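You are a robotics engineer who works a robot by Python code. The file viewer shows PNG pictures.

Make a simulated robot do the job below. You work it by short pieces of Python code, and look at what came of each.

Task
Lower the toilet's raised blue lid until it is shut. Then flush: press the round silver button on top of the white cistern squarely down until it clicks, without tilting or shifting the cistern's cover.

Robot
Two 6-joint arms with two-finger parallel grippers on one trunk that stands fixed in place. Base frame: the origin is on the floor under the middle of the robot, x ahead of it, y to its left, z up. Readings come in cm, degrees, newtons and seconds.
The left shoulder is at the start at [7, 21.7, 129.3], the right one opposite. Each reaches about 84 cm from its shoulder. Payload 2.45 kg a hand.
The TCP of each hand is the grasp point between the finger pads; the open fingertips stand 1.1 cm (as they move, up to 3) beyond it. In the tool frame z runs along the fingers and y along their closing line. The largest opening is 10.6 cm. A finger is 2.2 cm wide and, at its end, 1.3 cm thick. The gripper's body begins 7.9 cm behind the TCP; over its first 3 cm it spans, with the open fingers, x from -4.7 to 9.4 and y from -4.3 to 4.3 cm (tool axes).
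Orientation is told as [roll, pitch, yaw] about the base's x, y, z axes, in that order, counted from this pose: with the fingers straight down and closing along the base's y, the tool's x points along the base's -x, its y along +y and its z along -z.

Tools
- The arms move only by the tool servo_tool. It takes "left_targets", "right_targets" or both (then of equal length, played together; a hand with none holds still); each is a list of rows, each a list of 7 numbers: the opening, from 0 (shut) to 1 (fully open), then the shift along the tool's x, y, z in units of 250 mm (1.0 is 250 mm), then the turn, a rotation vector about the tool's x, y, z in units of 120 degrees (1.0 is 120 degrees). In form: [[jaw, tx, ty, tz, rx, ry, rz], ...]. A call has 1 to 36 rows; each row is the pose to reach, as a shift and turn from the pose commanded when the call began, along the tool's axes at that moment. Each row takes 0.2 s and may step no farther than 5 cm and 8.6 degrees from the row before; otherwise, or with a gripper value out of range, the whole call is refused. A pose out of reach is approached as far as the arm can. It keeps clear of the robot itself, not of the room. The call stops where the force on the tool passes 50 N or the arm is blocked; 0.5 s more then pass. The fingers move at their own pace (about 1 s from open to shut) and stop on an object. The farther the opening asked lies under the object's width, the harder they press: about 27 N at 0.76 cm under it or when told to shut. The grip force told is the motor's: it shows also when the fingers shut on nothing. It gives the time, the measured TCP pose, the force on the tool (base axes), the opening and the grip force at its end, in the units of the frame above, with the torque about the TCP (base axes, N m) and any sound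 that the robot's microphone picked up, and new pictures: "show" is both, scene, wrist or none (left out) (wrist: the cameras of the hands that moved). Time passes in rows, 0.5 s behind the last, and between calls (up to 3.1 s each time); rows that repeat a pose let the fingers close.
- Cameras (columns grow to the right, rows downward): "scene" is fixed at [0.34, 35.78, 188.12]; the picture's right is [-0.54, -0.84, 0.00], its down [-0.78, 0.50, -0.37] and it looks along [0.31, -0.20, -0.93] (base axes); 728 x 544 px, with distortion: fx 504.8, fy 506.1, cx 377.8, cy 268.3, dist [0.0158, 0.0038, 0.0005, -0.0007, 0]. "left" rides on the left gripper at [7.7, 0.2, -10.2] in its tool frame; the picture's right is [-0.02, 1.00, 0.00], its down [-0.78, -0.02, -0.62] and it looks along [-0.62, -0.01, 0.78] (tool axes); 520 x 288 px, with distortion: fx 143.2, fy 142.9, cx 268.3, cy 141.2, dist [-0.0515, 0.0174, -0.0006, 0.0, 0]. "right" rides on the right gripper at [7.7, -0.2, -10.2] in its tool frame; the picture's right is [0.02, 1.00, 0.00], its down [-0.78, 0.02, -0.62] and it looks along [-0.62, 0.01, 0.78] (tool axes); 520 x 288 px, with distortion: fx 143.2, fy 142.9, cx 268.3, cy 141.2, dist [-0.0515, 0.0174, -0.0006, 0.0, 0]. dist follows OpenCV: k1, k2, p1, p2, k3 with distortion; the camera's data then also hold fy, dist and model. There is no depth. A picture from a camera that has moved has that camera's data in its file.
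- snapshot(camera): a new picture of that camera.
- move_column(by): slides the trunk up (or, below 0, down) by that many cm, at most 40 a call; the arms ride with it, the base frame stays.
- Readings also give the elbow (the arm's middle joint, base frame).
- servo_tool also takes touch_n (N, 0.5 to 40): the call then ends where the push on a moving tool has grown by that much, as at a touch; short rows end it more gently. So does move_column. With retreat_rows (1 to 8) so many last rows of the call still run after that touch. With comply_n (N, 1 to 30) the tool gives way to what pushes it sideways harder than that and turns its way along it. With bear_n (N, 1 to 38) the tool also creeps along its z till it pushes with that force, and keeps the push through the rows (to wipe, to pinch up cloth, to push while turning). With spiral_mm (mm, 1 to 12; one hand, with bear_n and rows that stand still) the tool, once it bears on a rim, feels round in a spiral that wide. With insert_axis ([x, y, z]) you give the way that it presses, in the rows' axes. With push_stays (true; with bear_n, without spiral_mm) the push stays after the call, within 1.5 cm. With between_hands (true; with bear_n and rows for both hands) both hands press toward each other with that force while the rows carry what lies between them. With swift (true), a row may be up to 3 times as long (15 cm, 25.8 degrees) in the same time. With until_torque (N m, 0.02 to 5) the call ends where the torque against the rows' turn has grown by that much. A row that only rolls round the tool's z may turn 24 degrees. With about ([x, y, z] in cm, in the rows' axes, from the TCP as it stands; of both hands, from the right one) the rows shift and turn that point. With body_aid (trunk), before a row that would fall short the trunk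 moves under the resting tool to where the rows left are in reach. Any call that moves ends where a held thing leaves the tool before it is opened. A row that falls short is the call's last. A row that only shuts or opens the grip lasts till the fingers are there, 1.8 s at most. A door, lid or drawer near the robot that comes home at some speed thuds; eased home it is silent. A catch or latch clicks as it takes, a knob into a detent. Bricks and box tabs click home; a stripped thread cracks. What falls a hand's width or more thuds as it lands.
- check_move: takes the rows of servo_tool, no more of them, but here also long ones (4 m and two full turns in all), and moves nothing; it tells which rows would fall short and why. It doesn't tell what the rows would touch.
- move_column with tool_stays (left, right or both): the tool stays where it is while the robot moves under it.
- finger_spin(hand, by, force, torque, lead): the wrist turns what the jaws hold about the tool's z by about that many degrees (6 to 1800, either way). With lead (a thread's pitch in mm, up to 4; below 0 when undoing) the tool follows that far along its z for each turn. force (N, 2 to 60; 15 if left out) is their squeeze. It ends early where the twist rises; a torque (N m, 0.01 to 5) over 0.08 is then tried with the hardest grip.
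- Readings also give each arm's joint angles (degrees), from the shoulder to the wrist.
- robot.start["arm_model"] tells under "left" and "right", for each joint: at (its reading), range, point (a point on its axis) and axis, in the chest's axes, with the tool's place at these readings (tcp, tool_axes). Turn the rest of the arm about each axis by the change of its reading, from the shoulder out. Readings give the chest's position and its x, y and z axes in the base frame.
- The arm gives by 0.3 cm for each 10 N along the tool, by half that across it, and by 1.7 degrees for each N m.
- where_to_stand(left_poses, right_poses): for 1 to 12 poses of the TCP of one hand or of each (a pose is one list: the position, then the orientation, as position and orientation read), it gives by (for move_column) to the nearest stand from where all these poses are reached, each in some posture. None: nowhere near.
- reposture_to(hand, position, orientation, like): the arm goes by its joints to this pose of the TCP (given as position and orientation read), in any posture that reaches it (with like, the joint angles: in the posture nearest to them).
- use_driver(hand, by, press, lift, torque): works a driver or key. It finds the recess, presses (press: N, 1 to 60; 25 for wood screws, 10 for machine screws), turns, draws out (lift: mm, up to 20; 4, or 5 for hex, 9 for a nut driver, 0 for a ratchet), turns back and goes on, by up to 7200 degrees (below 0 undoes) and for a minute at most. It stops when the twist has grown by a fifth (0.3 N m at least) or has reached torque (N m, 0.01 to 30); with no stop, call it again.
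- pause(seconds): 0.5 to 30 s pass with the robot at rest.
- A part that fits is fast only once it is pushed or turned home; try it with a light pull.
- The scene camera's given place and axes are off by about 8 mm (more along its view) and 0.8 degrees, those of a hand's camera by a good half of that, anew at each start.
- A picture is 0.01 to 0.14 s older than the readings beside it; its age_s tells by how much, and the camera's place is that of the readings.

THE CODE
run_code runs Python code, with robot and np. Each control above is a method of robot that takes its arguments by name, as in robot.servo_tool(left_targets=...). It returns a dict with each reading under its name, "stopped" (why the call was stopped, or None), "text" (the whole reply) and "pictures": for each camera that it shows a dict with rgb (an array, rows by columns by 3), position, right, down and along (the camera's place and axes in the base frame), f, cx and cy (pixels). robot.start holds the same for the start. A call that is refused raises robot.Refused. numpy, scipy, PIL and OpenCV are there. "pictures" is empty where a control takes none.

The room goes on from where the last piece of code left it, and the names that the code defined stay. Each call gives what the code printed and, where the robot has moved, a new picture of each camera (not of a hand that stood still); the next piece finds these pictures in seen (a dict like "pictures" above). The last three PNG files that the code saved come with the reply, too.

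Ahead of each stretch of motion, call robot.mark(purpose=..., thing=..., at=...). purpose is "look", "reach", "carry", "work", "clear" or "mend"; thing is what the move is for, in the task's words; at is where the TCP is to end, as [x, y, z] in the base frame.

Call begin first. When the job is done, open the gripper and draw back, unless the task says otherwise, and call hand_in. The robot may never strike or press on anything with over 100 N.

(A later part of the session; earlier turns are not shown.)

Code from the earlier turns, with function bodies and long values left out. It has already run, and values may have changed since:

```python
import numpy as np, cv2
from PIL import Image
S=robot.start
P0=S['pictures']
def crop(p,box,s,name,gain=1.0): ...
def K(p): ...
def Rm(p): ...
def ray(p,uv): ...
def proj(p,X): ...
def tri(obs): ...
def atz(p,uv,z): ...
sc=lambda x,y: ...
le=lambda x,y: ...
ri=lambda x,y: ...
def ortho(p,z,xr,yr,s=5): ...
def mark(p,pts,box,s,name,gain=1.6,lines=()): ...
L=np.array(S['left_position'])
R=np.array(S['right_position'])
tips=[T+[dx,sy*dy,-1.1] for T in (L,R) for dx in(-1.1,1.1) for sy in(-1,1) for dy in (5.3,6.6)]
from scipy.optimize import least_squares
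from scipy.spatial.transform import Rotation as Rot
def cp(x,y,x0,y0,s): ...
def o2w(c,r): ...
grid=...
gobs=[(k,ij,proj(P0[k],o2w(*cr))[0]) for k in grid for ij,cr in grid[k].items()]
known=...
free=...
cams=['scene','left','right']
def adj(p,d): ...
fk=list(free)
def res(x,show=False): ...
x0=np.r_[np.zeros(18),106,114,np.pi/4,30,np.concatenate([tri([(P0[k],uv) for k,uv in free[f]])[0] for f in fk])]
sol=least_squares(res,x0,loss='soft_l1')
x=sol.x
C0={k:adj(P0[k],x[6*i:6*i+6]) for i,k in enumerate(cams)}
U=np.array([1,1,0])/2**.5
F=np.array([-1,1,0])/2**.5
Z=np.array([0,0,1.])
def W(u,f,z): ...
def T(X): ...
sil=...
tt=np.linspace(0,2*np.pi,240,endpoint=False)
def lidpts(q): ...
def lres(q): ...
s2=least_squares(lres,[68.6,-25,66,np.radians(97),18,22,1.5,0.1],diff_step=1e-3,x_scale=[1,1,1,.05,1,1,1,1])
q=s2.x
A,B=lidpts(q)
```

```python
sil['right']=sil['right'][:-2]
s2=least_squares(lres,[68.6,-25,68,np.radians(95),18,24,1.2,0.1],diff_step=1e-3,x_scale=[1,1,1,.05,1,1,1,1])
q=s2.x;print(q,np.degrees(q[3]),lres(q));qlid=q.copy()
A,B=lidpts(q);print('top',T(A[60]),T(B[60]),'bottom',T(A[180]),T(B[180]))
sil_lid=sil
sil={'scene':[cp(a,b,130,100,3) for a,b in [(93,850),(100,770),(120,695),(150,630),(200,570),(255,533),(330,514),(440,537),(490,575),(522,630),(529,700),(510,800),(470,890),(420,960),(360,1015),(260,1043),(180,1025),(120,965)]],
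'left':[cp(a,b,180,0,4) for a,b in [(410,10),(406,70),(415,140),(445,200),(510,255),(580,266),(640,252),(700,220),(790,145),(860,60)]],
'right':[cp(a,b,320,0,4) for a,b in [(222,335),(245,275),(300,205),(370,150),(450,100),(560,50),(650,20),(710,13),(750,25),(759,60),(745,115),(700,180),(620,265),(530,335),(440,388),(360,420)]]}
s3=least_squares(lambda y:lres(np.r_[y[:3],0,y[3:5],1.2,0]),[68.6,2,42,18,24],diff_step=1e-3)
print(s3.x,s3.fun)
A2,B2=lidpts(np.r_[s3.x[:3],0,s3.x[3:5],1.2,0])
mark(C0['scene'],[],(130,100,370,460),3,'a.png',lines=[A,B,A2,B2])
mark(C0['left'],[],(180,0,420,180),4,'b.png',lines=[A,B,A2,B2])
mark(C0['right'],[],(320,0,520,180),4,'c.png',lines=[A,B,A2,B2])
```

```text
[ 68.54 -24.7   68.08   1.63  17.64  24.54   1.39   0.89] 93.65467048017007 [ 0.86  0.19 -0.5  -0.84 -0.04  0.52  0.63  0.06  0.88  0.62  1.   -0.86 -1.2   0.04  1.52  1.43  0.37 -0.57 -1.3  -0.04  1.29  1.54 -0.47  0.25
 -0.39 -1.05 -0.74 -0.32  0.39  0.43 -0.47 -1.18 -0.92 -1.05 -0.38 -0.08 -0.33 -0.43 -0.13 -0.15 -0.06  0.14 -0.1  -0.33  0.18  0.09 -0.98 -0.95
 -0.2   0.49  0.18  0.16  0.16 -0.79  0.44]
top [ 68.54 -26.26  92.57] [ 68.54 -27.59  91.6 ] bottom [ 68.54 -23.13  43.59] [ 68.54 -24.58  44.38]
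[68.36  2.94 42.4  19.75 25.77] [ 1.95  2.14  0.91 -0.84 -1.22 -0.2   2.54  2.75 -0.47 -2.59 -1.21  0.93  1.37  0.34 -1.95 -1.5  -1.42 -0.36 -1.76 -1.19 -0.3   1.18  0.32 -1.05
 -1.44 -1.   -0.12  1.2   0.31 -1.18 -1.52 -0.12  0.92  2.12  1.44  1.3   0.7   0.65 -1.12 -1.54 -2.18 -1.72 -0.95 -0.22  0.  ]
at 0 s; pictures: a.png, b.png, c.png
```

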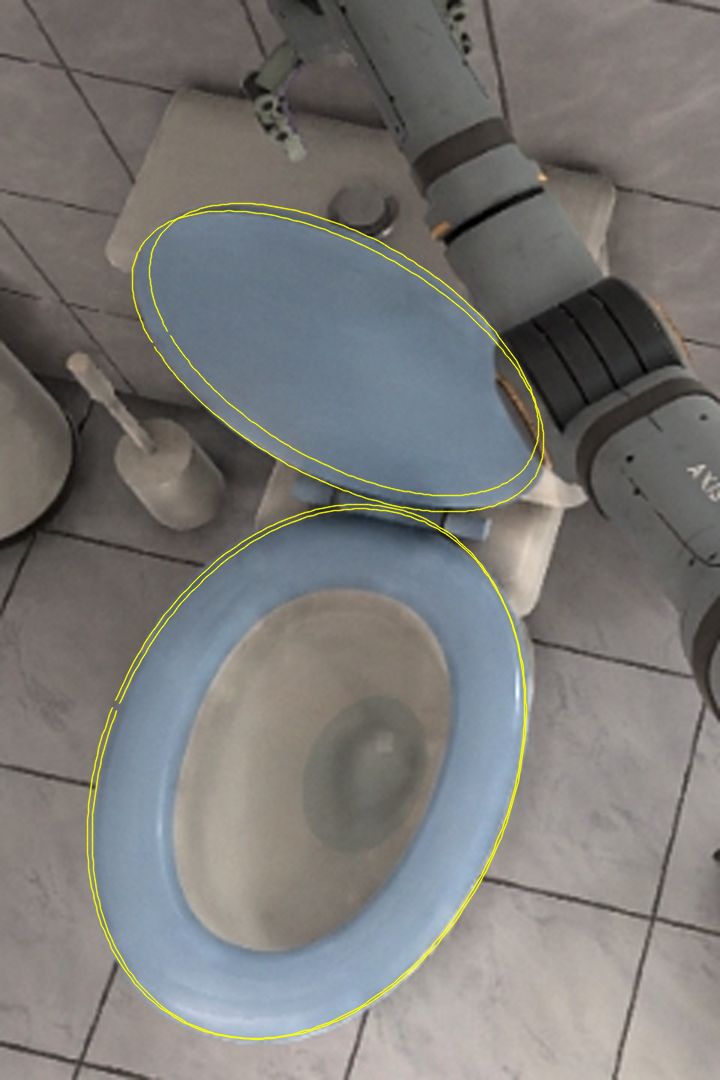

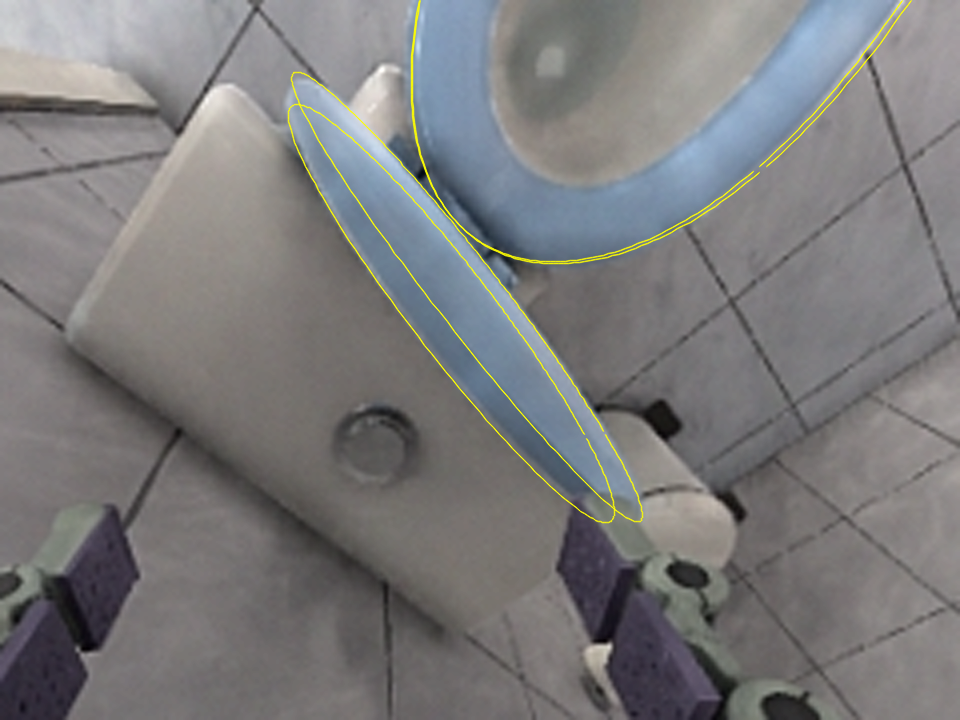

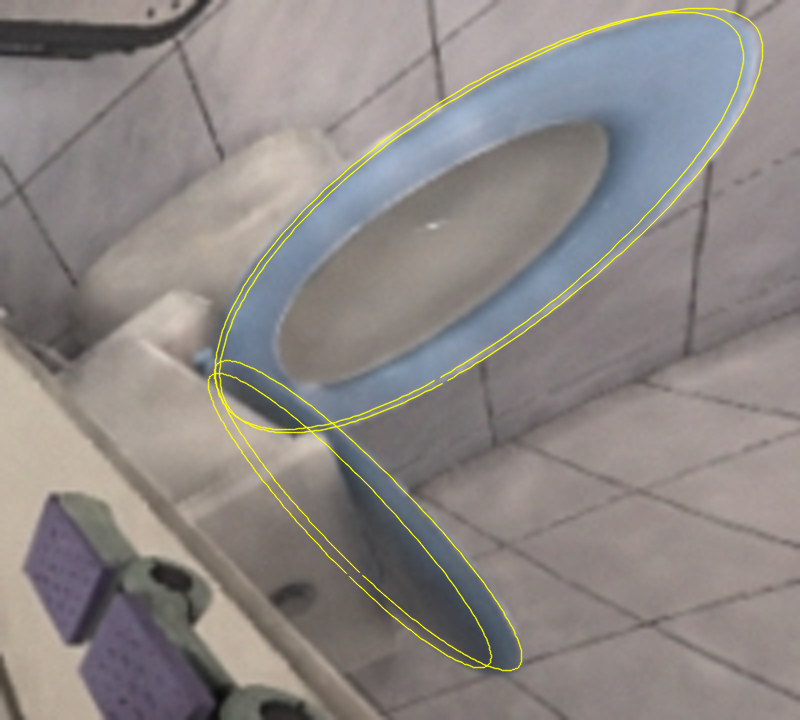

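```python
def onx(p,uv,xv):
    o,d=ray(p,uv);return o+d*(xv-o[0])/d[0]
for nm,(a,b) in dict(tip_in=(312,105),tip_out=(268,108),back1=(250,135),back2=(232,165),padbase=(262,180),kn=(197,185),kn_out=(165,198),pad2top=(246,200),pad2base=(180,310),kn2=(95,322),kn2out=(42,345)).items():
    X=onx(C0['left'],cp(a,b,130,100,4),L[0]-1.1)-L;print(nm,'y',-X[1].round(2),'z',-X[2].round(2))
# super-ellipse/egg refit
def lidpts(q):
    uc,fc,zc,ang,a,b,th,sh,n1,n2=q
    d=np.cos(ang)*F+np.sin(ang)*Z;n=-np.sin(ang)*F+np.cos(ang)*Z
    c=W(uc,fc,zc);ex=2/np.where(np.sin(tt)>0,n1,n2)
    cs=np.sign(np.cos(tt))*np.abs(np.cos(tt))**ex;sn=np.sign(np.sin(tt))*np.abs(np.sin(tt))**ex
    e=lambda a,b,o:c+np.outer(a*cs,U)+np.outer(b*sn,d)+o*n
    return e(a,b,0),e(a-sh,b-sh,th)
sil_seat=sil
s3=least_squares(lambda y:lres(np.r_[y[:3],0,y[3:5],1.2,0,y[5:]]),[68.6,2,42,18,24,2,2.3],diff_step=1e-3);print('seat',s3.x,s3.fun.std())
sil=sil_lid
s2=least_squares(lres,np.r_[qlid,2,2.3],diff_step=1e-3,x_scale=[1,1,1,.05,1,1,1,1,.2,.2]);print('lid',s2.x,np.degrees(s2.x[3]),s2.fun.std())
A,B=lidpts(s2.x);print('top',T(A[60]),T(B[60]),'bottom',T(A[180]),T(B[180]))
AM=S['arm_model']['left']
def fkin(qd,zs=129.34,full=False):
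    Rr=np.eye(3);t=np.zeros(3);pts=[]
    for i in range(7):
        p=np.array(AM['point'][i]);a=np.array(AM['axis'][i]);pts.append(Rr@p+t)
        if not a.any(): continue
        r=Rot.from_rotvec(a/np.linalg.norm(a)*np.radians(qd[i]-AM['at'][i])).as_matrix()
        t=t+Rr@(p-r@p);Rr=Rr@r
    Ca=np.array(S['chest axes']).T;c=np.array([.39,-.09,zs])
    pos=Ca@(Rr@np.array(AM['tcp'])+t)+c;Rt=Ca@Rr@np.array(AM['tool_axes']).T
    return (pos,Rt,np.array(pts)@Ca.T+c) if full else (pos,Rt)
print(fkin(S['left_joint angles']))
idx=[0,1,3,4,5,6];rng=np.array(AM['range'])[idx]
def ik(pos,Rt,q0,zs):
    def r(y):
        qq=np.zeros(7);qq[idx]=y;p,Rr=fkin(qq,zs)
        return np.r_[p-pos,20*Rot.from_matrix(Rr@Rt.T).as_rotvec()]
    s=least_squares(r,np.clip(np.array(q0)[idx],rng[:,0]+.01,rng[:,1]-.01),bounds=(rng[:,0],rng[:,1]))
    qq=np.zeros(7);qq[idx]=s.x;return qq,np.linalg.norm(s.fun)
```

```text
tip_in y 5.33 z 1.03
tip_out y 6.34 z 0.94
back1 y 6.31 z -0.13
back2 y 6.23 z -1.18
padbase y 5.41 z -1.67
kn y 6.65 z -1.79
kn_out y 7.1 z -2.16
pad2top y 5.48 z -2.25
pad2base y 5.44 z -4.76
kn2 y 6.65 z -4.98
kn2out y 7.2 z -5.39
seat [68.43  3.62 42.25 19.52 25.35  1.94  2.4 ] 1.0104679509543972
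lid [ 68.58 -24.67  68.96   1.64  17.24  23.52   1.42   0.78   2.04   2.54] 93.78800123562719 0.5353015736700808
top [ 68.58 -26.23  92.43] [ 68.58 -27.59  91.55] bottom [ 68.58 -23.12  45.49] [ 68.58 -24.59  46.18]
(array([ 63.74,  21.68, 104.4 ]), array([[-1.,  0.,  0.],
       [ 0.,  1.,  0.],
       [-0.,  0., -1.]]))
at 0 s; pictures: none, as the robot has not moved
```

```python
HF,HZ,UC=-22.7,43.4,68.55
def lidpose(ang,alpha,du,r,tilt=0,off=1.0):
    a=np.radians(ang);al=np.radians(alpha)
    d=np.cos(a)*F+np.sin(a)*Z;n=-np.sin(a)*F+np.cos(a)*Z
    z=np.sin(al)*U-np.cos(al)*d;y=-n;xx=np.cross(y,z)
    t=np.radians(tilt);z2=np.cos(t)*z+np.sin(t)*y;y2=np.cross(z2,xx)
    return W(UC+du,HF,HZ)+r*d+off*n,np.array([xx,y2,z2]).T
def rim(al):
    al=np.radians(al);a,b=17.24,23.52;k=np.hypot(a*np.sin(al),b*np.cos(al))
    return -a*a*np.sin(al)/k,25.6+b*b*np.cos(al)/k
for zs in (104,95):
  for al in (30,45,60,75):
    du,r=rim(min(al,45));qq=np.array(S['left_joint angles']);print('zs',zs,'alpha',al,round(du,1),round(r,1))
    for ang in (94,80,65,50,35,20,10,3):
        p,Rt=lidpose(ang,al,du,r,tilt=np.interp(ang,[3,40],[28,0]))
        qq,e=ik(p,Rt,qq,zs);pts=fkin(qq,zs,True)[2]
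        print('  ',ang,qq.round(0),round(e,1),'elbow',pts[3].round(0),T(pts[3]).round(0)[:2],'wrist',pts[5].round(0))
```

```text
zs 104 alpha 30 -6.7 47.3
   94 [  51.   -9.    0.   85.  -35. -115.   29.] 0.0 elbow [32. 17. 88.] [ 34. -10.] wrist [ 56.  16. 109.]
   80 [  31.   23.    0.  117.   11. -115.   48.] 1.9 elbow [24. 33. 82.] [40.  7.] wrist [ 44.  28. 107.]
   65 [  2.  90.   0. 125.  64. -74.  92.] 4.4 elbow [ 10.  51. 104.] [43. 29.] wrist [ 38.  36. 105.]
   50 [-11.  90.   0. 117.  59. -66.  98.] 14.3 elbow [ 10.  51. 103.] [43. 29.] wrist [39. 40. 97.]
   35 [-66.  84.   0.  75.  52.  55.  99.] 9.6 elbow [  5.  51. 100.] [40. 33.] wrist [16. 62. 72.]
   20 [-66.  76.   0.  71.  42.  50. 109.] 1.7 elbow [ 1. 51. 98.] [37. 35.] wrist [11. 63. 70.]
   10 [-37.  54.   0.  50.  -2.  52. 133.] 0.0 elbow [-1. 46. 88.] [32. 33.] wrist [ 9. 64. 64.]
   3 [-22.  46.   0.  34. -18.  55. 137.] 1.9 elbow [ 2. 43. 84.] [32. 29.] wrist [ 9. 63. 60.]
zs 104 alpha 45 -10.2 44.6
   94 [ 34. -23.   0.  99. -56. -97.  25.] 0.3 elbow [25. 10. 83.] [ 25. -11.] wrist [ 50.  11. 103.]
   80 [  20.   -3.    0.  127.  -28. -105.   31.] 0.0 elbow [20. 20. 77.] [28.  0.] wrist [ 40.  21. 103.]
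   65 [-14.  90.   0. 141.  29. -78. 120.] 2.9 elbow [ 10.  51. 103.] [43. 29.] wrist [32. 28. 98.]
   50 [-51.  90.   0. 137. -21. -80. 161.] 9.7 elbow [  9.  51. 102.] [43. 30.] wrist [24. 30. 83.]
   35 [-61.  67.   0. 121. -50. -60. 172.] 10.5 elbow [-2. 49. 96.] [34. 36.] wrist [17. 36. 73.]
   20 [-55.  60.   0. 105. -42. -37. 172.] 10.5 elbow [-4. 47. 93.] [31. 36.] wrist [17. 43. 68.]
   10 [-53.  54.   0.  74.  39.  34. 102.] 0.0 elbow [-5. 46. 91.] [29. 36.] wrist [ 8. 55. 63.]
   3 [-36.  43.   0.  54.   7.  40. 125.] 0.0 elbow [-3. 42. 85.] [27. 32.] wrist [ 7. 56. 58.]
zs 104 alpha 60 -10.2 44.6
   94 [ 28. -23.   0. 103. -58. -82.  26.] 3.0 elbow [22. 10. 81.] [23. -9.] wrist [ 49.  12. 100.]
   80 [  9. -19.   0. 130. -47. -78.  27.] 0.0 elbow [14. 12. 77.] [19. -2.] wrist [38. 18. 98.]
   65 [-25.  90.   0. 144.   5. -83. 130.] 0.9 elbow [ 10.  51. 103.] [43. 30.] wrist [29. 27. 94.]
   50 [-56.  90.   0. 136. -31. -87. 166.] 6.0 elbow [  9.  51. 102.] [42. 30.] wrist [22. 30. 81.]
   35 [-59.  63.   0. 122. -53. -67. 172.] 7.1 elbow [-3. 48. 95.] [32. 36.] wrist [17. 35. 73.]
   20 [-53.  52.   0. 108. -45. -48. 172.] 8.5 elbow [-6. 45. 91.] [28. 36.] wrist [17. 40. 68.]
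   10 [-47.  50.   0.  93. -33. -27. 172.] 8.5 elbow [-5. 45. 89.] [28. 35.] wrist [17. 46. 65.]
   3 [-40.  49.   0.  75. -25.  -1. 172.] 7.4 elbow [-3. 44. 87.] [29. 34.] wrist [15. 52. 62.]
zs 104 alpha 75 -10.2 44.6
   94 [ 18. -23.   0. 105. -65. -59.  32.] 4.7 elbow [18. 10. 79.] [20. -6.] wrist [47. 12. 94.]
   80 [  0. -23.   0. 128. -57. -55.  35.] 0.9 elbow [10. 10. 77.] [14.  0.] wrist [37. 17. 93.]
   65 [-23.  29.   0. 142. -36. -72.  86.] 0.0 elbow [-0. 36. 79.] [25. 26.] wrist [28. 25. 89.]
   50 [-59.  90.   0. 135. -36. -94. 169.] 2.2 elbow [  9.  51. 102.] [42. 30.] wrist [21. 31. 80.]
   35 [-57.  56.   0. 121. -57. -71. 172.] 3.8 elbow [-5. 46. 92.] [29. 37.] wrist [17. 35. 73.]
   20 [-49.  44.   0. 108. -49. -57. 172.] 6.6 elbow [-7. 42. 88.] [25. 35.] wrist [17. 37. 67.]
   10 [-44.  43.   0.  96. -37. -42. 172.] 7.7 elbow [-6. 42. 86.] [25. 34.] wrist [18. 41. 64.]
   3 [-39.  43.   0.  83. -25. -23. 172.] 7.4 elbow [-4. 42. 85.] [27. 33.] wrist [17. 47. 61.]
zs 95 alpha 30 -6.7 47.3
   94 [  60.  -11.    0.   83.  -40. -115.   25.] 2.6 elbow [34. 16. 83.] [ 35. -13.] wrist [ 56.  15. 107.]
   80 [  40.   36.    0.  118.   32. -115.   56.] 5.0 elbow [25. 39. 78.] [45. 10.] wrist [ 41.  32. 105.]
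   65 [ 19.  90.   0. 122.  76. -85.  85.] 3.4 elbow [10. 51. 96.] [43. 29.] wrist [ 37.  37. 106.]
   50 [ 13.  90.   0. 106.  85. -85.  74.] 14.1 elbow [10. 51. 96.] [43. 29.] wrist [ 41.  45. 103.]
   35 [-24.  81.   0.  44. 164. -84. -24.] 15.1 elbow [ 8. 51. 89.] [42. 31.] wrist [24. 76. 77.]
   20 [-25.  67.   0.  34. 164. -82. -32.] 10.1 elbow [ 5. 49. 83.] [38. 31.] wrist [14. 75. 66.]
   10 [-25.  59.   0.  33. 164. -75. -35.] 5.8 elbow [ 3. 47. 80.] [36. 31.] wrist [11. 72. 60.]
   3 [-25.  54.   0.  33. 164. -69. -37.] 2.6 elbow [ 2. 46. 78.] [34. 31.] wrist [ 9. 69. 56.]
zs 95 alpha 45 -10.2 44.6
   94 [  47.  -23.    0.   98.  -57. -106.   19.] 0.0 elbow [29. 10. 79.] [ 28. -13.] wrist [ 50.  11. 103.]
   80 [  35.   -5.    0.  126.  -35. -115.   23.] 0.6 elbow [26. 19. 73.] [32. -5.] wrist [ 40.  20. 102.]
   65 [  9.  90.   0. 141.  49. -88. 109.] 3.1 elbow [10. 51. 96.] [43. 29.] wrist [32. 28. 99.]
   50 [-16.  90.   0. 144.  21. -91. 135.] 12.2 elbow [10. 51. 94.] [43. 29.] wrist [30. 27. 88.]
   35 [-62.  74.   0. 131. -49. -80. 172.] 14.4 elbow [ 1. 50. 89.] [36. 35.] wrist [18. 32. 68.]
   20 [-60.  62.   0. 118. -46. -60. 172.] 14.2 elbow [-3. 48. 86.] [32. 36.] wrist [17. 37. 63.]
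   10 [-55.  61.   0. 104. -35. -37. 172.] 13.2 elbow [-3. 48. 84.] [32. 36.] wrist [18. 43. 60.]
   3 [-66.  66.   0.  81.  58.  40. 100.] 0.1 elbow [-3. 49. 87.] [33. 37.] wrist [ 7. 56. 58.]
zs 95 alpha 60 -10.2 44.6
   94 [ 41. -23.   0. 102. -59. -93.  18.] 3.0 elbow [27. 10. 76.] [ 26. -12.] wrist [ 49.  12. 100.]
   80 [ 25. -19.   0. 131. -50. -92.  17.] 0.0 elbow [22. 12. 71.] [24. -7.] wrist [38. 18. 98.]
   65 [ -0.  90.   0. 144.  30. -89. 116.] 2.6 elbow [10. 51. 95.] [43. 29.] wrist [31. 27. 95.]
   50 [-37.  90.   0. 144. -13. -96. 152.] 9.2 elbow [ 9. 51. 93.] [43. 30.] wrist [26. 27. 80.]
   35 [-61.  72.   0. 132. -50. -86. 172.] 10.7 elbow [ 0. 50. 88.] [36. 35.] wrist [18. 32. 68.]
   20 [-57.  57.   0. 120. -47. -68. 172.] 11.3 elbow [-5. 47. 84.] [30. 37.] wrist [17. 35. 63.]
   10 [-53.  54.   0. 109. -38. -51. 172.] 11.3 elbow [-5. 46. 82.] [29. 36.] wrist [18. 40. 60.]
   3 [-48.  56.   0.  95. -24. -28. 172.] 10.5 elbow [-3. 46. 82.] [30. 35.] wrist [18. 47. 58.]
zs 95 alpha 75 -10.2 44.6
   94 [ 31. -23.   0. 108. -60. -73.  19.] 5.2 elbow [24. 10. 73.] [ 24. -10.] wrist [47. 13. 95.]
   80 [ 15. -23.   0. 133. -53. -69.  21.] 1.5 elbow [17. 10. 69.] [19. -5.] wrist [37. 18. 93.]
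   65 [ -3.  24.   0. 144. -32. -85.  67.] 2.4 elbow [ 8. 34. 68.] [30. 18.] wrist [31. 24. 89.]
   50 [ -44.   90.    0.  144.  -25. -104.  156.] 5.6 elbow [ 9. 51. 93.] [43. 30.] wrist [24. 27. 78.]
   35 [-59.  70.   0. 132. -51. -91. 172.] 7.0 elbow [-0. 50. 87.] [35. 35.] wrist [19. 32. 68.]
   20 [-53.  52.   0. 120. -48. -74. 172.] 8.5 elbow [-6. 45. 82.] [28. 36.] wrist [18. 34. 63.]
   10 [-49.  47.   0. 111. -39. -61. 172.] 9.4 elbow [-6. 44. 80.] [26. 35.] wrist [19. 37. 60.]
   3 [-45.  48.   0. 101. -28. -47. 172.] 9.5 elbow [-5. 44. 79.] [27. 35.] wrist [19. 41. 58.]
at 0 s; pictures: none, as the robot has not moved
```

```python
import itertools,time
# fast FK + DLS IK
PT=np.array(AM['point']);AX=np.array(AM['axis']);AT=np.array(AM['at']);CA=np.array(S['chest axes']).T
KK=[None if not a.any() else (lambda a:np.array([[0,-a[2],a[1]],[a[2],0,-a[0]],[-a[1],a[0],0]]))(a/np.linalg.norm(a)) for a in AX]
def fj(qd,zs):
    Rr=CA.copy();t=np.array([.39,-.09,zs]);pts=[];ax=[]
    for i in idx:
        pts.append(Rr@PT[i]+t);ax.append(Rr@AX[i]);th=np.radians(qd[i]-AT[i])
        r=np.eye(3)+np.sin(th)*KK[i]+(1-np.cos(th))*KK[i]@KK[i]
        t=t+Rr@(PT[i]-r@PT[i]);Rr=Rr@r
    return Rr@np.array(AM['tcp'])+t,Rr@np.array(AM['tool_axes']).T,np.array(pts),np.array(ax)
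def ik2(pos,Rt,q0,zs,n=30):
    qq=np.array(q0,float)
    for _ in range(n):
        p,Rr,pts,ax=fj(qq,zs);e=np.r_[pos-p,20*cv2.Rodrigues(Rt@Rr.T)[0].ravel()]
        if np.linalg.norm(e)<.01:break
        J=np.vstack([np.cross(ax,p-pts).T,20*ax.T])
        d=np.degrees(np.linalg.solve(J.T@J+.5*np.eye(6),J.T@e));d*=min(1,15/np.abs(d).max())
        qq[idx]=np.clip(qq[idx]+d,rng[:,0],rng[:,1])
    return qq,np.linalg.norm(e)
angs=np.linspace(94,3,19);out=[];t0=time.time()
for zs,ar,a0,a1,te in itertools.product((110,114,118),(25,35,45),(35,45,55),(45,60,75,90),(30,40)):
    du,r=rim(ar);du+=2*np.sin(np.radians(ar));r-=2*np.cos(np.radians(ar));qq=np.array(S['left_joint angles']);Q=[];ok=True
    for ang in angs:
        p,Rt=lidpose(ang,np.interp(ang,[3,94],[a1,a0]),du,r,tilt=np.interp(ang,[3,94],[te,0]))
        qq,e=ik2(p,Rt,qq,zs);Q.append(qq)
        if e>.2: ok=False;break
    if ok:
        Q=np.array(Q);mg=min((Q[:,idx]-rng[:,0]).min(),(rng[:,1]-Q[:,idx]).min())
        out.append((np.abs(np.diff(Q,axis=0)).max().round(1),mg.round(1),zs,ar,a0,a1,te,Q[0].round(0),Q[-1].round(0)))
print(time.time()-t0,len(out))
for o in sorted(out,key=lambda o:o[0])[:40]:print(*o)
```

```text
2.8622777462005615 0
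at 0 s; pictures: none, as the robot has not moved
```

```python
def trial(zs,ar,a0,a1,te,verbose=True):
    du,r=rim(ar);du+=2*np.sin(np.radians(ar));r-=2*np.cos(np.radians(ar));qq=np.array(S['left_joint angles'])
    for ang in angs[::2]:
        p,Rt=lidpose(ang,np.interp(ang,[3,94],[a1,a0]),du,r,tilt=np.interp(ang,[3,94],[te,0]))
        qq,e=ik2(p,Rt,qq,zs,60);print(round(ang),qq.round(0),round(e,2),(p-21.7*Rt[:,2]).round(0))
trial(114,25,35,75,35);print();trial(114,25,45,90,35);print();trial(110,35,35,90,35)
```

```text
94 [ 38.  -8.   0.  84. -35. -97.  35.] 0.0 [ 56.  16. 107.]
84 [ 24.   2.   0. 106. -25. -98.  38.] 0.01 [ 48.  22. 106.]
74 [  8.  23.   0. 120.  -5. -94.  56.] 0.0 [ 41.  28. 104.]
64 [-17.  65.   0. 127.  14. -75. 101.] 0.0 [ 34.  33. 100.]
54 [-46. 100.   0. 125.   4. -62. 157.] 3.62 [29. 38. 95.]
43 [-54.  85.   0. 117. -19. -57. 160.] 5.27 [24. 42. 89.]
33 [-66.  87.   0. 106. -33. -50. 172.] 8.9 [20. 46. 82.]
23 [-46.  53.   0.  88. -51. -28. 172.] 6.78 [17. 49. 75.]
13 [-31.  39.   0.  65. -93. -16. 172.] 19.9 [15. 51. 67.]
3 [  -5.   30.    0.   21. -164.  -24.  172.] 43.51 [14. 52. 59.]

94 [ 32. -12.   0.  89. -45. -87.  35.] 0.0 [ 54.  14. 105.]
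84 [ 18.  -4.   0. 108. -36. -86.  39.] 0.0 [ 47.  20. 103.]
74 [  3.  14.   0. 121. -23. -84.  56.] 0.0 [ 40.  25. 101.]
64 [-16.  43.   0. 127. -11. -77.  91.] 0.0 [34. 30. 97.]
54 [-40.  76.   0. 125. -11. -71. 142.] 0.01 [29. 35. 92.]
43 [-52.  78.   0. 118. -22. -66. 167.] 0.0 [24. 39. 86.]
33 [-47.  57.   0. 105. -36. -53. 171.] 0.0 [21. 42. 80.]
23 [-39.  43.   0.  89. -48. -39. 172.] 3.96 [19. 45. 73.]
13 [-28.  34.   0.  67. -67. -27. 172.] 11.68 [17. 47. 66.]
3 [  -7.   27.    0.   29. -121.  -21.  172.] 31.64 [17. 49. 59.]

94 [  38.  -11.    0.   89.  -38. -101.   32.] 0.0 [ 55.  15. 106.]
84 [  24.   -3.    0.  110.  -31. -100.   34.] 0.01 [ 47.  20. 105.]
74 [  8.  17.   0. 125. -14. -97.  52.] 0.0 [ 40.  26. 102.]
64 [-16.  60.   0. 133.   6. -84. 100.] 0.0 [33. 30. 97.]
54 [-38.  80.   0. 132.  -3. -76. 139.] 2.28 [28. 34. 92.]
43 [-50.  76.   0. 124. -20. -71. 160.] 2.6 [23. 38. 86.]
33 [-65.  87.   0. 115. -26. -67. 172.] 7.7 [20. 41. 80.]
23 [-49.  53.   0. 100. -42. -47. 172.] 4.74 [18. 43. 73.]
13 [-38.  39.   0.  82. -54. -33. 172.] 8.92 [16. 45. 66.]
3 [-24.  30.   0.  58. -77. -22. 172.] 18.15 [16. 46. 59.]
at 0 s; pictures: none, as the robot has not moved
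```

```python
from scipy.sparse import lil_matrix
def optpath(zs,ar,flip=False,N=14,wtilt=1.,tend=28,init=None,amax=100):
    an=np.linspace(94,3,N);du,r=rim(ar);du+=2*np.sin(np.radians(ar));r-=2*np.cos(np.radians(ar))
    hinge=lambda v:np.maximum(v,0)
    def info(qq,ang):
        p,Rt,pts,ax=fj(qq,zs);a=np.radians(ang);d=np.cos(a)*F+np.sin(a)*Z;n=-np.sin(a)*F+np.cos(a)*Z
        z=Rt[:,2]
        return p-lidpose(ang,0,du,r)[0],np.degrees(np.arcsin(Rt[:,0]@n)),np.degrees(np.arcsin(-z@n)),np.degrees(np.arctan2(z@U,-z@d))
    def rs(y):
        Q=np.zeros((N,7));Q[:,idx]=y.reshape(N,6);o=[];al=[]
        for k in range(N):
            e,ro,ti,a=info(Q[k],an[k]);al.append(a)
            o+=list(e*30)+[ro*3,(ti-np.interp(an[k],[3,60],[tend,0]))*(wtilt*.3 if 0<k<N-1 else 2),hinge(a-amax)*2,hinge(abs(a-ar)-45)*1.,hinge(25-abs(Q[k,5]))*2,hinge(35-Q[k,3])*2]
            o+=list(hinge(rng[:,0]+8-Q[k,idx])*4+hinge(Q[k,idx]-rng[:,1]+8)*4)
        return np.r_[o,np.diff(Q[:,idx],axis=0).ravel()*.5,np.diff(Q[:,idx],2,axis=0).ravel()*.5,np.diff(al)*.7]
    if init is None:
        keys=np.array([[32,-12,89,-45,-87,35],[-16,43,120,-11,-77,91],[-30,30,60,-40,-30,150]],float)
        if flip: keys[:,5]-=180
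        init=np.array([[np.interp(a,[3,55,94],keys[::-1,j]) for j in range(6)] for a in an])
    s=least_squares(rs,init.ravel(),max_nfev=30)
    Q=np.zeros((N,7));Q[:,idx]=s.x.reshape(N,6)
    print('zs',zs,'ar',ar,'flip',flip,'cost',round(s.cost))
    for k in range(N):
        e,ro,ti,a=info(Q[k],an[k]);print('  ',round(an[k]),Q[k].round(0),'err %.2f roll %.0f tilt %.0f alpha %.0f'%(np.linalg.norm(e),ro,ti,a))
    return Q
t0=time.time()
optpath(115,40);optpath(115,40,True);print(time.time()-t0)
```

```text
zs 115 ar 40 flip False cost 2327
   94 [ 24. -16.   0.  94. -46. -84.  35.] err 0.04 roll -0 tilt -2 alpha 45
   87 [ 14. -14.   0. 106. -46. -78.  38.] err 0.01 roll 0 tilt 2 alpha 51
   80 [  4.  -9.   0. 115. -45. -73.  46.] err 0.01 roll 0 tilt 6 alpha 58
   73 [ -6.  -1.   0. 121. -44. -68.  59.] err 0.01 roll 0 tilt 9 alpha 64
   66 [-15.   9.   0. 123. -44. -66.  78.] err 0.00 roll 0 tilt 12 alpha 70
   59 [-23.  20.   0. 122. -45. -66.  99.] err 0.00 roll -0 tilt 15 alpha 74
   52 [-30.  28.   0. 120. -44. -67. 119.] err 0.01 roll -0 tilt 18 alpha 78
   45 [-35.  34.   0. 115. -43. -65. 136.] err 0.01 roll -0 tilt 22 alpha 80
   38 [-38.  38.   0. 110. -40. -62. 149.] err 0.01 roll -0 tilt 26 alpha 81
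   31 [-39.  40.   0. 103. -35. -56. 159.] err 0.01 roll -0 tilt 32 alpha 82
   24 [-37.  40.   0.  95. -29. -48. 163.] err 0.01 roll -0 tilt 38 alpha 82
   17 [-33.  38.   0.  84. -24. -38. 164.] err 0.01 roll -0 tilt 44 alpha 83
   10 [-26.  34.   0.  70. -20. -27. 164.] err 0.02 roll -1 tilt 49 alpha 86
   3 [-15.  29.   0.  51. -21. -17. 165.] err 0.19 roll -3 tilt 52 alpha 94
zs 115 ar 40 flip True cost 1106
   94 [   6.  -19.    0.   87. -109.  -40.  -96.] err 0.13 roll 0 tilt -6 alpha 93
   87 [  -2.  -16.    0.   98. -100.  -37.  -95.] err 0.03 roll -0 tilt -6 alpha 91
   80 [ -9. -10.   0. 106. -93. -38. -90.] err 0.01 roll -0 tilt -5 alpha 90
   73 [-16.  -1.   0. 111. -86. -40. -80.] err 0.01 roll -0 tilt -5 alpha 89
   66 [-23.   9.   0. 113. -81. -44. -66.] err 0.01 roll -0 tilt -4 alpha 88
   59 [-29.  18.   0. 113. -79. -49. -50.] err 0.01 roll -0 tilt -2 alpha 88
   52 [-34.  25.   0. 110. -79. -52. -33.] err 0.01 roll 0 tilt -0 alpha 87
   45 [-37.  29.   0. 104. -80. -53. -17.] err 0.01 roll 0 tilt 2 alpha 87
   38 [-38.  30.   0.  97. -83. -52.  -1.] err 0.00 roll 0 tilt 4 alpha 86
   31 [-36.  29.   0.  87. -87. -49.  14.] err 0.00 roll 0 tilt 7 alpha 86
   24 [-33.  27.   0.  77. -91. -45.  28.] err 0.00 roll 0 tilt 11 alpha 85
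   17 [-27.  26.   0.  65. -97. -40.  42.] err 0.00 roll 0 tilt 17 alpha 86
   10 [ -20.   24.    0.   51. -102.  -33.   56.] err 0.01 roll 0 tilt 25 alpha 88
   3 [  -9.   23.    0.   34. -107.  -25.   68.] err 0.15 roll 0 tilt 35 alpha 93
6.558329820632935
at 0 s; pictures: none, as the robot has not moved
```

```python
FL=np.diag([-1,-1,1.])
def lp(*a,**k):
    p,Rt=lidpose(*a,**k);return p,Rt@FL
out=[]
for zs,ar,a0,a1,te in itertools.product((108,111,114),(45,52,60),(55,65,75,90),(70,80,90),(25,35)):
    du,r=rim(ar);du+=1*np.sin(np.radians(ar));r-=1*np.cos(np.radians(ar));qq=np.array([6,-19,0,87,-100,-45,-100.]);Q=[];ok=True
    for ang in angs:
        p,Rt=lp(ang,np.interp(ang,[50,94],[a1,a0]),du,r,tilt=np.interp(ang,[3,40],[te,0]))
        qq,e=ik2(p,Rt,qq,zs);Q.append(qq)
        if e>.2: ok=False;break
    if ok:
        Q=np.array(Q);mg=min((Q[:,idx]-rng[:,0]).min(),(rng[:,1]-Q[:,idx]).min())
        out.append((np.abs(np.diff(Q,axis=0)).max().round(1),mg.round(1),zs,ar,a0,a1,te,Q[0].round(0),Q[-1].round(0)))
print(len(out))
for o in sorted(out,key=lambda o:o[0])[:60]:print(*o)
print([rim(a) for a in (40,45,52,60)])
```

```text
0
[(np.float64(-9.03192134155981), np.float64(45.633956586360966)), (np.float64(-10.192033781243072), np.float64(44.56972199580163)), (np.float64(-11.795751504188212), np.float64(42.7528212279468)), (np.float64(-13.543309120578938), np.float64(40.15339361821394))]
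at 0 s; pictures: none, as the robot has not moved
```

```python
Qa=optpath(112,40,True);Qb=optpath(111,50,True,init=Qa[:,idx]);Qc=optpath(108,45,True,init=Qa[:,idx])
qq=np.array([6,-19,0,87,-100,-45,-100.])
for ang in angs:
    p,Rt=lp(ang,85,-9.5,43.9,tilt=np.interp(ang,[3,40],[30,0]));qq,e=ik2(p,Rt,qq,112);print(round(ang),qq.round(0),round(e,2))
```

```text
zs 112 ar 40 flip True cost 1144
   94 [   5.  -19.    0.   92. -107.  -36. -101.] err 0.16 roll 0 tilt -8 alpha 95
   87 [  -3.  -16.    0.  103.  -97.  -34. -100.] err 0.04 roll -0 tilt -8 alpha 93
   80 [ -9. -10.   0. 111. -88. -36. -96.] err 0.01 roll -0 tilt -7 alpha 91
   73 [-16.  -0.   0. 116. -80. -40. -87.] err 0.01 roll -0 tilt -6 alpha 90
   66 [-23.  11.   0. 119. -75. -46. -73.] err 0.00 roll -0 tilt -4 alpha 88
   59 [-30.  21.   0. 119. -72. -52. -57.] err 0.01 roll -0 tilt -2 alpha 88
   52 [-35.  29.   0. 116. -71. -57. -39.] err 0.01 roll 0 tilt 1 alpha 87
   45 [-39.  33.   0. 111. -72. -58. -23.] err 0.01 roll 0 tilt 3 alpha 87
   38 [-41.  35.   0. 104. -74. -56.  -7.] err 0.01 roll 0 tilt 5 alpha 87
   31 [-41.  34.   0.  96. -77. -52.   8.] err 0.00 roll 0 tilt 8 alpha 86
   24 [-38.  32.   0.  86. -81. -47.  21.] err 0.00 roll 0 tilt 12 alpha 85
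   17 [-33.  29.   0.  75. -86. -41.  34.] err 0.00 roll 0 tilt 17 alpha 86
   10 [-27.  27.   0.  63. -91. -34.  47.] err 0.01 roll 0 tilt 24 alpha 87
   3 [-18.  25.   0.  48. -96. -26.  59.] err 0.07 roll 0 tilt 32 alpha 92
zs 111 ar 50 flip True cost 833
   94 [   3.  -20.    0.   88. -129.  -39.  -80.] err 0.15 roll -0 tilt -7 alpha 103
   87 [  -6.  -16.    0.   99. -122.  -34.  -77.] err 0.05 roll -0 tilt -10 alpha 101
   80 [ -12.  -12.    0.  106. -114.  -35.  -73.] err 0.01 roll -0 tilt -9 alpha 99
   73 [ -17.   -6.    0.  110. -107.  -39.  -66.] err 0.00 roll -0 tilt -7 alpha 98
   66 [ -22.    1.    0.  112. -101.  -45.  -57.] err 0.00 roll -0 tilt -5 alpha 97
   59 [-27.   8.   0. 112. -96. -51. -46.] err 0.00 roll -0 tilt -2 alpha 96
   52 [-31.  14.   0. 110. -92. -56. -34.] err 0.00 roll -0 tilt 0 alpha 96
   45 [-34.  18.   0. 106. -88. -59. -22.] err 0.00 roll 0 tilt 3 alpha 96
   38 [-35.  21.   0. 101. -85. -60.  -9.] err 0.00 roll 0 tilt 6 alpha 96
   31 [-35.  22.   0.  94. -84. -59.   3.] err 0.00 roll 0 tilt 9 alpha 95
   24 [-33.  22.   0.  86. -82. -55.  14.] err 0.00 roll 0 tilt 13 alpha 95
   17 [-31.  22.   0.  78. -82. -50.  25.] err 0.00 roll 0 tilt 17 alpha 95
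   10 [-26.  22.   0.  68. -82. -43.  36.] err 0.01 roll 0 tilt 23 alpha 96
   3 [-20.  21.   0.  56. -83. -34.  45.] err 0.04 roll 0 tilt 30 alpha 98
zs 108 ar 45 flip True cost 1161
   94 [   3.  -20.    0.   96. -118.  -32.  -94.] err 0.20 roll 0 tilt -10 alpha 102
   87 [  -5.  -16.    0.  107. -107.  -29.  -94.] err 0.04 roll -0 tilt -12 alpha 100
   80 [-11. -11.   0. 114. -96. -32. -91.] err 0.01 roll -0 tilt -10 alpha 97
   73 [-17.  -2.   0. 119. -88. -37. -84.] err 0.01 roll -0 tilt -8 alpha 95
   66 [-23.   7.   0. 122. -82. -45. -73.] err 0.00 roll -0 tilt -5 alpha 93
   59 [-29.  17.   0. 122. -77. -53. -59.] err 0.01 roll -0 tilt -2 alpha 92
   52 [-35.  25.   0. 120. -74. -60. -44.] err 0.01 roll 0 tilt 1 alpha 92
   45 [-39.  31.   0. 116. -72. -63. -28.] err 0.01 roll 0 tilt 4 alpha 92
   38 [-42.  33.   0. 111. -71. -63. -14.] err 0.01 roll 0 tilt 6 alpha 92
   31 [-42.  34.   0. 104. -71. -60.  -1.] err 0.00 roll 0 tilt 9 alpha 91
   24 [-41.  33.   0.  97. -71. -55.  11.] err 0.00 roll 0 tilt 13 alpha 91
   17 [-38.  31.   0.  88. -72. -48.  22.] err 0.00 roll 0 tilt 18 alpha 90
   10 [-34.  29.   0.  77. -74. -40.  32.] err 0.00 roll 0 tilt 24 alpha 91
   3 [-28.  27.   0.  66. -76. -32.  41.] err 0.03 roll 0 tilt 30 alpha 93
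94 [   7.  -23.    0.   93. -101.  -46. -113.] 2.78
89 [   1.  -23.    0.  102.  -96.  -43. -112.] 1.57
84 [  -4.  -23.    0.  109.  -90.  -41. -110.] 0.0
79 [ -10.  -17.    0.  115.  -83.  -41. -107.] 0.01
74 [ -15.  -10.    0.  119.  -77.  -43. -100.] 0.0
69 [-21.  -1.   0. 122. -73. -45. -89.] 0.0
64 [-27.  10.   0. 123. -70. -49. -75.] 0.01
59 [-32.  19.   0. 122. -70. -53. -60.] 0.0
54 [-38.  27.   0. 120. -71. -55. -44.] 0.0
48 [-41.  32.   0. 116. -73. -56. -29.] 0.01
43 [-44.  34.   0. 110. -78. -56. -14.] 0.01
38 [-44.  33.   0. 104. -81. -55.  -2.] 0.0
33 [-43.  33.   0. 100. -81. -54.   5.] 0.0
28 [-42.  32.   0.  94. -80. -51.  13.] 0.0
23 [-40.  30.   0.  88. -81. -47.  21.] 0.0
18 [-37.  29.   0.  80. -83. -42.  29.] 0.0
13 [-33.  28.   0.  72. -88. -37.  40.] 0.01
8 [-28.  26.   0.  61. -97. -31.  53.] 0.0
3 [ -21.   25.    0.   47. -114.  -27.   74.] 0.0
at 0 s; pictures: none, as the robot has not moved
```

```python
rng0=rng.copy();rng[1,0]=-20
Qa2=optpath(112,40,True,init=Qa[:,idx],amax=92);
rng[:]=rng0
def sm(t): t=np.clip(t,0,1);return t*t*(3-2*t)
for zs,a0,t0_ in ((113,45,-10),(113,35,-8),(113,60,-15)):
    print(zs,a0,t0_);qq=np.array([30,-12,0,87,-45,-85,-145.])
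    for ang in angs:
        p,Rt=lp(ang,np.interp(ang,[50,94],[90,a0]),-9.0,44.2,tilt=np.interp(ang,[3,30,94],[28,6,t0_]));qq,e=ik2(p,Rt,qq,zs);print(round(ang),qq.round(0),round(e,2),fj(qq,zs)[2][2].round(0))
```

```text
zs 112 ar 40 flip True cost 1445
   94 [   3.  -18.    0.   96.  -99.  -31. -108.] err 0.23 roll 0 tilt -12 alpha 94
   87 [  -5.  -13.    0.  106.  -89.  -29. -105.] err 0.04 roll -0 tilt -13 alpha 93
   80 [-11.  -7.   0. 113. -82. -33. -98.] err 0.01 roll -0 tilt -11 alpha 90
   73 [-17.   2.   0. 117. -77. -39. -87.] err 0.01 roll -0 tilt -8 alpha 89
   66 [-24.  12.   0. 119. -74. -46. -73.] err 0.00 roll -0 tilt -5 alpha 88
   59 [-30.  22.   0. 119. -72. -52. -56.] err 0.01 roll -0 tilt -2 alpha 87
   52 [-35.  29.   0. 116. -71. -57. -39.] err 0.01 roll 0 tilt 1 alpha 87
   45 [-39.  33.   0. 111. -72. -58. -22.] err 0.01 roll 0 tilt 3 alpha 87
   38 [-41.  35.   0. 104. -74. -56.  -7.] err 0.01 roll 0 tilt 5 alpha 86
   31 [-41.  34.   0.  96. -77. -52.   8.] err 0.00 roll 0 tilt 8 alpha 86
   24 [-38.  32.   0.  86. -81. -47.  21.] err 0.00 roll 0 tilt 12 alpha 85
   17 [-33.  29.   0.  75. -86. -41.  34.] err 0.00 roll 0 tilt 17 alpha 86
   10 [-27.  27.   0.  63. -91. -34.  47.] err 0.01 roll 0 tilt 24 alpha 87
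   3 [-18.  25.   0.  48. -96. -26.  59.] err 0.07 roll 0 tilt 32 alpha 92
113 45 -10
94 [  21.  -17.    0.  103.  -40.  -83. -150.] 0.0 [20. 13. 87.]
89 [  12.  -14.    0.  113.  -37.  -77. -149.] 0.0 [16. 14. 85.]
84 [   4.   -9.    0.  121.  -34.  -71. -145.] 0.0 [12. 17. 84.]
79 [  -5.   -2.    0.  126.  -32.  -65. -135.] 0.0 [ 7. 21. 83.]
74 [ -14.    7.    0.  129.  -34.  -59. -119.] 0.0 [ 3. 26. 84.]
69 [-23.  16.   0. 129. -41. -54. -99.] 0.0 [-1. 30. 86.]
64 [-29.  23.   0. 127. -52. -52. -78.] 0.0 [-4. 33. 88.]
59 [-34.  25.   0. 123. -63. -53. -59.] 0.0 [-6. 34. 89.]
54 [-36.  25.   0. 117. -73. -55. -42.] 0.0 [-6. 34. 90.]
48 [-37.  25.   0. 111. -80. -57. -28.] 0.0 [-7. 34. 90.]
43 [-39.  28.   0. 107. -80. -58. -17.] 0.0 [-7. 35. 91.]
38 [-39.  28.   0. 101. -82. -57.  -5.] 0.0 [-7. 36. 91.]
33 [-39.  28.   0.  95. -85. -56.   6.] 0.0 [-7. 36. 91.]
28 [-37.  27.   0.  88. -87. -53.  16.] 0.0 [-7. 35. 90.]
23 [-35.  26.   0.  81. -87. -50.  24.] 0.0 [-6. 35. 89.]
18 [-32.  25.   0.  74. -88. -46.  33.] 0.0 [-5. 34. 89.]
13 [-28.  24.   0.  65. -92. -41.  43.] 0.01 [-3. 34. 88.]
8 [ -23.   23.    0.   54. -100.  -36.   56.] 0.0 [-1. 34. 87.]
3 [ -14.   22.    0.   38. -116.  -32.   76.] 0.0 [ 3. 33. 86.]
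113 35 -8
94 [  28.  -12.    0.   98.  -32.  -95. -148.] 0.0 [23. 15. 89.]
89 [  18.  -10.    0.  110.  -31.  -90. -148.] 0.0 [19. 16. 86.]
84 [   9.   -6.    0.  119.  -28.  -83. -145.] 0.0 [14. 19. 84.]
79 [  -1.    2.    0.  126.  -26.  -75. -136.] 0.0 [ 9. 22. 83.]
74 [ -12.   11.    0.  130.  -26.  -67. -121.] 0.0 [ 4. 27. 84.]
69 [ -21.   20.    0.  130.  -33.  -60. -102.] 0.0 [-0. 32. 86.]
64 [-29.  26.   0. 128. -45. -55. -80.] 0.0 [-3. 35. 88.]
59 [-34.  27.   0. 124. -59. -54. -61.] 0.0 [-5. 35. 90.]
54 [-36.  26.   0. 118. -71. -55. -43.] 0.0 [-6. 35. 90.]
48 [-37.  25.   0. 111. -79. -57. -29.] 0.01 [-7. 34. 90.]
43 [-39.  28.   0. 107. -80. -58. -17.] 0.0 [-7. 35. 91.]
38 [-39.  28.   0. 101. -82. -57.  -6.] 0.0 [-7. 36. 91.]
33 [-39.  28.   0.  95. -85. -56.   6.] 0.0 [-7. 36. 91.]
28 [-37.  27.   0.  88. -87. -53.  16.] 0.0 [-7. 35. 90.]
23 [-35.  26.   0.  81. -87. -50.  24.] 0.0 [-6. 35. 89.]
18 [-32.  25.   0.  74. -88. -46.  33.] 0.0 [-5. 34. 89.]
13 [-28.  24.   0.  65. -92. -41.  43.] 0.01 [-3. 34. 88.]
8 [ -23.   23.    0.   54. -100.  -36.   56.] 0.0 [-1. 34. 87.]
3 [ -14.   22.    0.   38. -116.  -32.   76.] 0.0 [ 3. 33. 86.]
113 60 -15
94 [  10.  -20.    0.  108.  -45.  -61. -152.] 0.0 [15. 11. 86.]
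89 [   3.  -17.    0.  115.  -43.  -57. -149.] 0.0 [11. 13. 85.]
84 [  -4.  -11.    0.  121.  -41.  -52. -142.] 0.0 [ 8. 16. 84.]
79 [ -11.   -4.    0.  124.  -41.  -49. -129.] 0.0 [ 4. 20. 83.]
74 [ -18.    5.    0.  126.  -46.  -47. -112.] 0.0 [ 1. 24. 84.]
69 [-24.  13.   0. 126. -54. -46. -91.] 0.0 [-2. 29. 85.]
64 [-30.  20.   0. 124. -63. -48. -71.] 0.0 [-4. 32. 87.]
59 [-34.  24.   0. 120. -71. -51. -54.] 0.0 [-6. 34. 89.]
54 [-36.  25.   0. 116. -78. -54. -39.] 0.01 [-6. 34. 89.]
48 [-37.  26.   0. 111. -81. -56. -26.] 0.0 [-7. 35. 90.]
43 [-39.  28.   0. 106. -82. -57. -15.] 0.0 [-7. 35. 91.]
38 [-39.  28.   0. 101. -83. -57.  -4.] 0.0 [-7. 36. 91.]
33 [-39.  28.   0.  94. -85. -56.   7.] 0.0 [-7. 36. 91.]
28 [-37.  27.   0.  88. -87. -53.  16.] 0.0 [-7. 35. 90.]
23 [-35.  26.   0.  81. -87. -50.  24.] 0.0 [-6. 35. 89.]
18 [-32.  25.   0.  74. -88. -46.  33.] 0.0 [-5. 34. 89.]
13 [-28.  24.   0.  65. -92. -41.  43.] 0.01 [-3. 34. 88.]
8 [ -23.   23.    0.   54. -100.  -36.   56.] 0.0 [-1. 34. 87.]
3 [ -14.   22.    0.   38. -116.  -32.   76.] 0.0 [ 3. 33. 86.]
at 0 s; pictures: none, as the robot has not moved
```

```python
R0=np.diag([-1,1,-1.])
def pose(r): return np.array(r['left_position'],float),Rot.from_euler('xyz',r['left_orientation'],degrees=True).as_matrix()@R0
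def ori(Rt): return Rot.from_matrix(Rt@R0).as_euler('xyz',degrees=True)
def rows(cur,path):
    p0,Rc=cur;o=[]
    for w,p,Rt in path:
        o.append([float(np.clip(w/10.6,0,1))]+[float(v) for v in Rc.T@(p-p0)/25]+[float(v) for v in Rot.from_matrix(Rc.T@Rt).as_rotvec(degrees=True)/120])
    return o
def steps(cur,path):
    ps=[cur]+[(p,Rt) for w,p,Rt in path]
    return np.array([[np.linalg.norm(b[0]-a[0]),np.degrees(Rot.from_matrix(a[1].T@b[1]).magnitude())] for a,b in zip(ps,ps[1:])])
def slerp(Ra,Rb,t): return Ra@Rot.from_rotvec(t*Rot.from_matrix(Ra.T@Rb).as_rotvec()).as_matrix()
def trap(n,k=3):
    v=np.minimum(1,np.minimum(np.arange(1,n+1),np.arange(n,0,-1))/(k+1.));return np.cumsum(v)/v.sum()
DU,RR=-9.0,44.2
def arc(ang): return lp(ang,np.interp(ang,[50,94],[90,35]),DU,RR,tilt=np.interp(ang,[3,30,94],[28,6,-4]))
cur=pose(S);g,Rg=arc(93.8);pre=g-7.5*Rg[:,2]
appr=[(10.6-4*t,cur[0]+(pre-cur[0])*t,slerp(cur[1],Rg,t)) for t in trap(20)]
print(steps(cur,appr).max(0),T(pre),pre,ori(Rg))
qq=np.array(S['left_joint angles'])
for w,p,Rt in appr[1::2]:
    qq,e=ik2(p,Rt,qq,129.3);print(qq.round(0),round(e,2))
print(robot.check_move(left_targets=rows(cur,appr))['text'])
up=np.array([0,0,16.])
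test=[(w,p+up*(i+1)/7,Rt) for i,(w,p,Rt) in enumerate(appr[1::3])]+[(3,arc(a)[0]+up,arc(a)[1]) for a in angs]
r=robot.check_move(left_targets=rows(cur,test));print(r)
```

```text
[0.73 8.21] [ 55.23 -26.51  93.57] [57.8  20.31 93.57] [  -0.68   35.16 -137.68]
[  56.   -1.    0.   57.   -3. -114.   -6.] 0.0
[  54.   -3.    0.   58.   -9. -114.  -20.] 0.0
[  51.   -6.    0.   61.  -17. -113.  -37.] 0.01
[  47.   -8.    0.   65.  -24. -111.  -54.] 0.01
[  42.  -11.    0.   70.  -31. -108.  -71.] 0.01
[  36.  -14.    0.   76.  -37. -104.  -87.] 0.01
[  30.  -16.    0.   82.  -42.  -98. -104.] 0.01
[  23.  -18.    0.   88.  -44.  -91. -121.] 0.01
[  18.  -19.    0.   92.  -43.  -85. -135.] 0.0
[  16.  -19.    0.   94.  -43.  -83. -141.] 0.0
left hand would fall short: row 13, 14, 15, 16, 17, 18, 19, 20 (row 13: the arm would meet the robot's body; short by 0.4 cm and 4.0 degrees; no clear posture reaches the last pose from here; it does with the tool turned by [-14.0, 2.0, -6.0] degrees about the base axes; with body_aid the robot looks for a place from which the rows are in reach)
{'stopped': None, 'text': 'left hand would fall short: row 1, 2, 3, 4, 5, 6, 7, 8, 9, 10, 11, 12, 13, 14, 15, 16, 17, 18, 19, 20, 21, 22, 23, 24, 25, 26 (row 1: joint 5 at its end (1 is at the shoulder); short by 1.3 cm and 4.0 degrees; another posture of the arm reaches the last pose; with body_aid the robot looks for a place from which the rows are in reach)', 'left hand would fall short': 'row 1, 2, 3, 4, 5, 6, 7, 8, 9, 10, 11, 12, 13, 14, 15, 16, 17, 18, 19, 20, 21, 22, 23, 24, 25, 26 (row 1: joint 5 at its end (1 is at the shoulder); short by 1.3 cm and 4.0 degrees; another posture of the arm reaches the last pose; with body_aid the robot looks for a place from which the rows are in reach)',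 'pictures': {}}
at 0 s; pictures: scene
```

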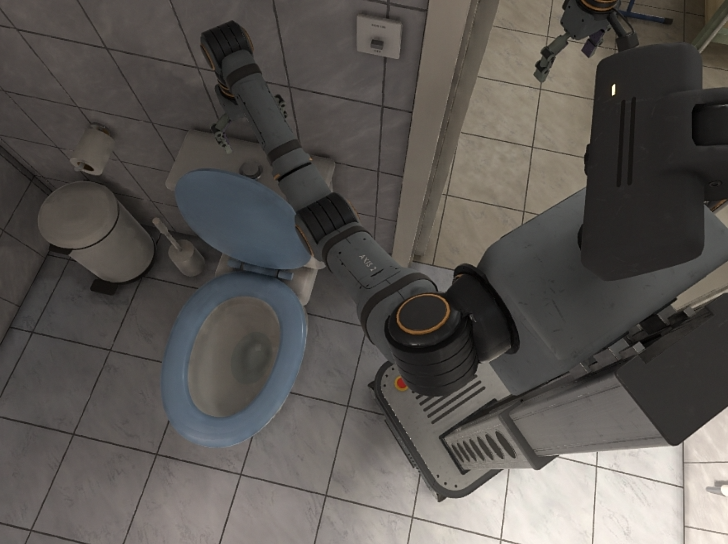

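```python
import re
q_s=np.array(S['left_joint angles']);off0=cur[0]-fj(q_s,129.34)[0]
for q1 in (45,35,25,15,5,-5,-20):
    qa=np.array([q1,4,0,100,-30,-90,-140.]);Qs=[q_s+(qa-q_s)*t for t in np.linspace(0,1,13)[1:]]
    v=np.arange(2,-23,-2)
    for q2 in v: qb=qa.copy();qb[1]=q2;Qs.append(qb)
    r=robot.check_move(left_targets=rows(cur,[(5,fj(q,129.34)[0]+off0,fj(q,129.34)[1]) for q in Qs]))
    m=re.search(r'row (\d+): ([^;]*)',r['text']);print(q1,(Qs[int(m[1])-1].round(0),m[2]) if m else r['text'])
```

```text
45 (array([  45.,  -18.,    0.,  100.,  -30.,  -90., -140.]), "the arm would meet the robot's body")
35 (array([  35.,  -16.,    0.,  100.,  -30.,  -90., -140.]), "the arm would meet the robot's body")
25 (array([  25.,  -14.,    0.,  100.,  -30.,  -90., -140.]), "the arm would meet the robot's body")
15 (array([  15.,  -12.,    0.,  100.,  -30.,  -90., -140.]), "the arm would meet the robot's body")
5 (array([   5.,  -12.,    0.,  100.,  -30.,  -90., -140.]), "the arm would meet the robot's body")
-5 (array([  -5.,  -12.,    0.,  100.,  -30.,  -90., -140.]), "the arm would meet the robot's body")
-20 (array([ -20.,  -12.,    0.,  100.,  -30.,  -90., -140.]), "the arm would meet the robot's body")
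at 0 s; pictures: scene
```

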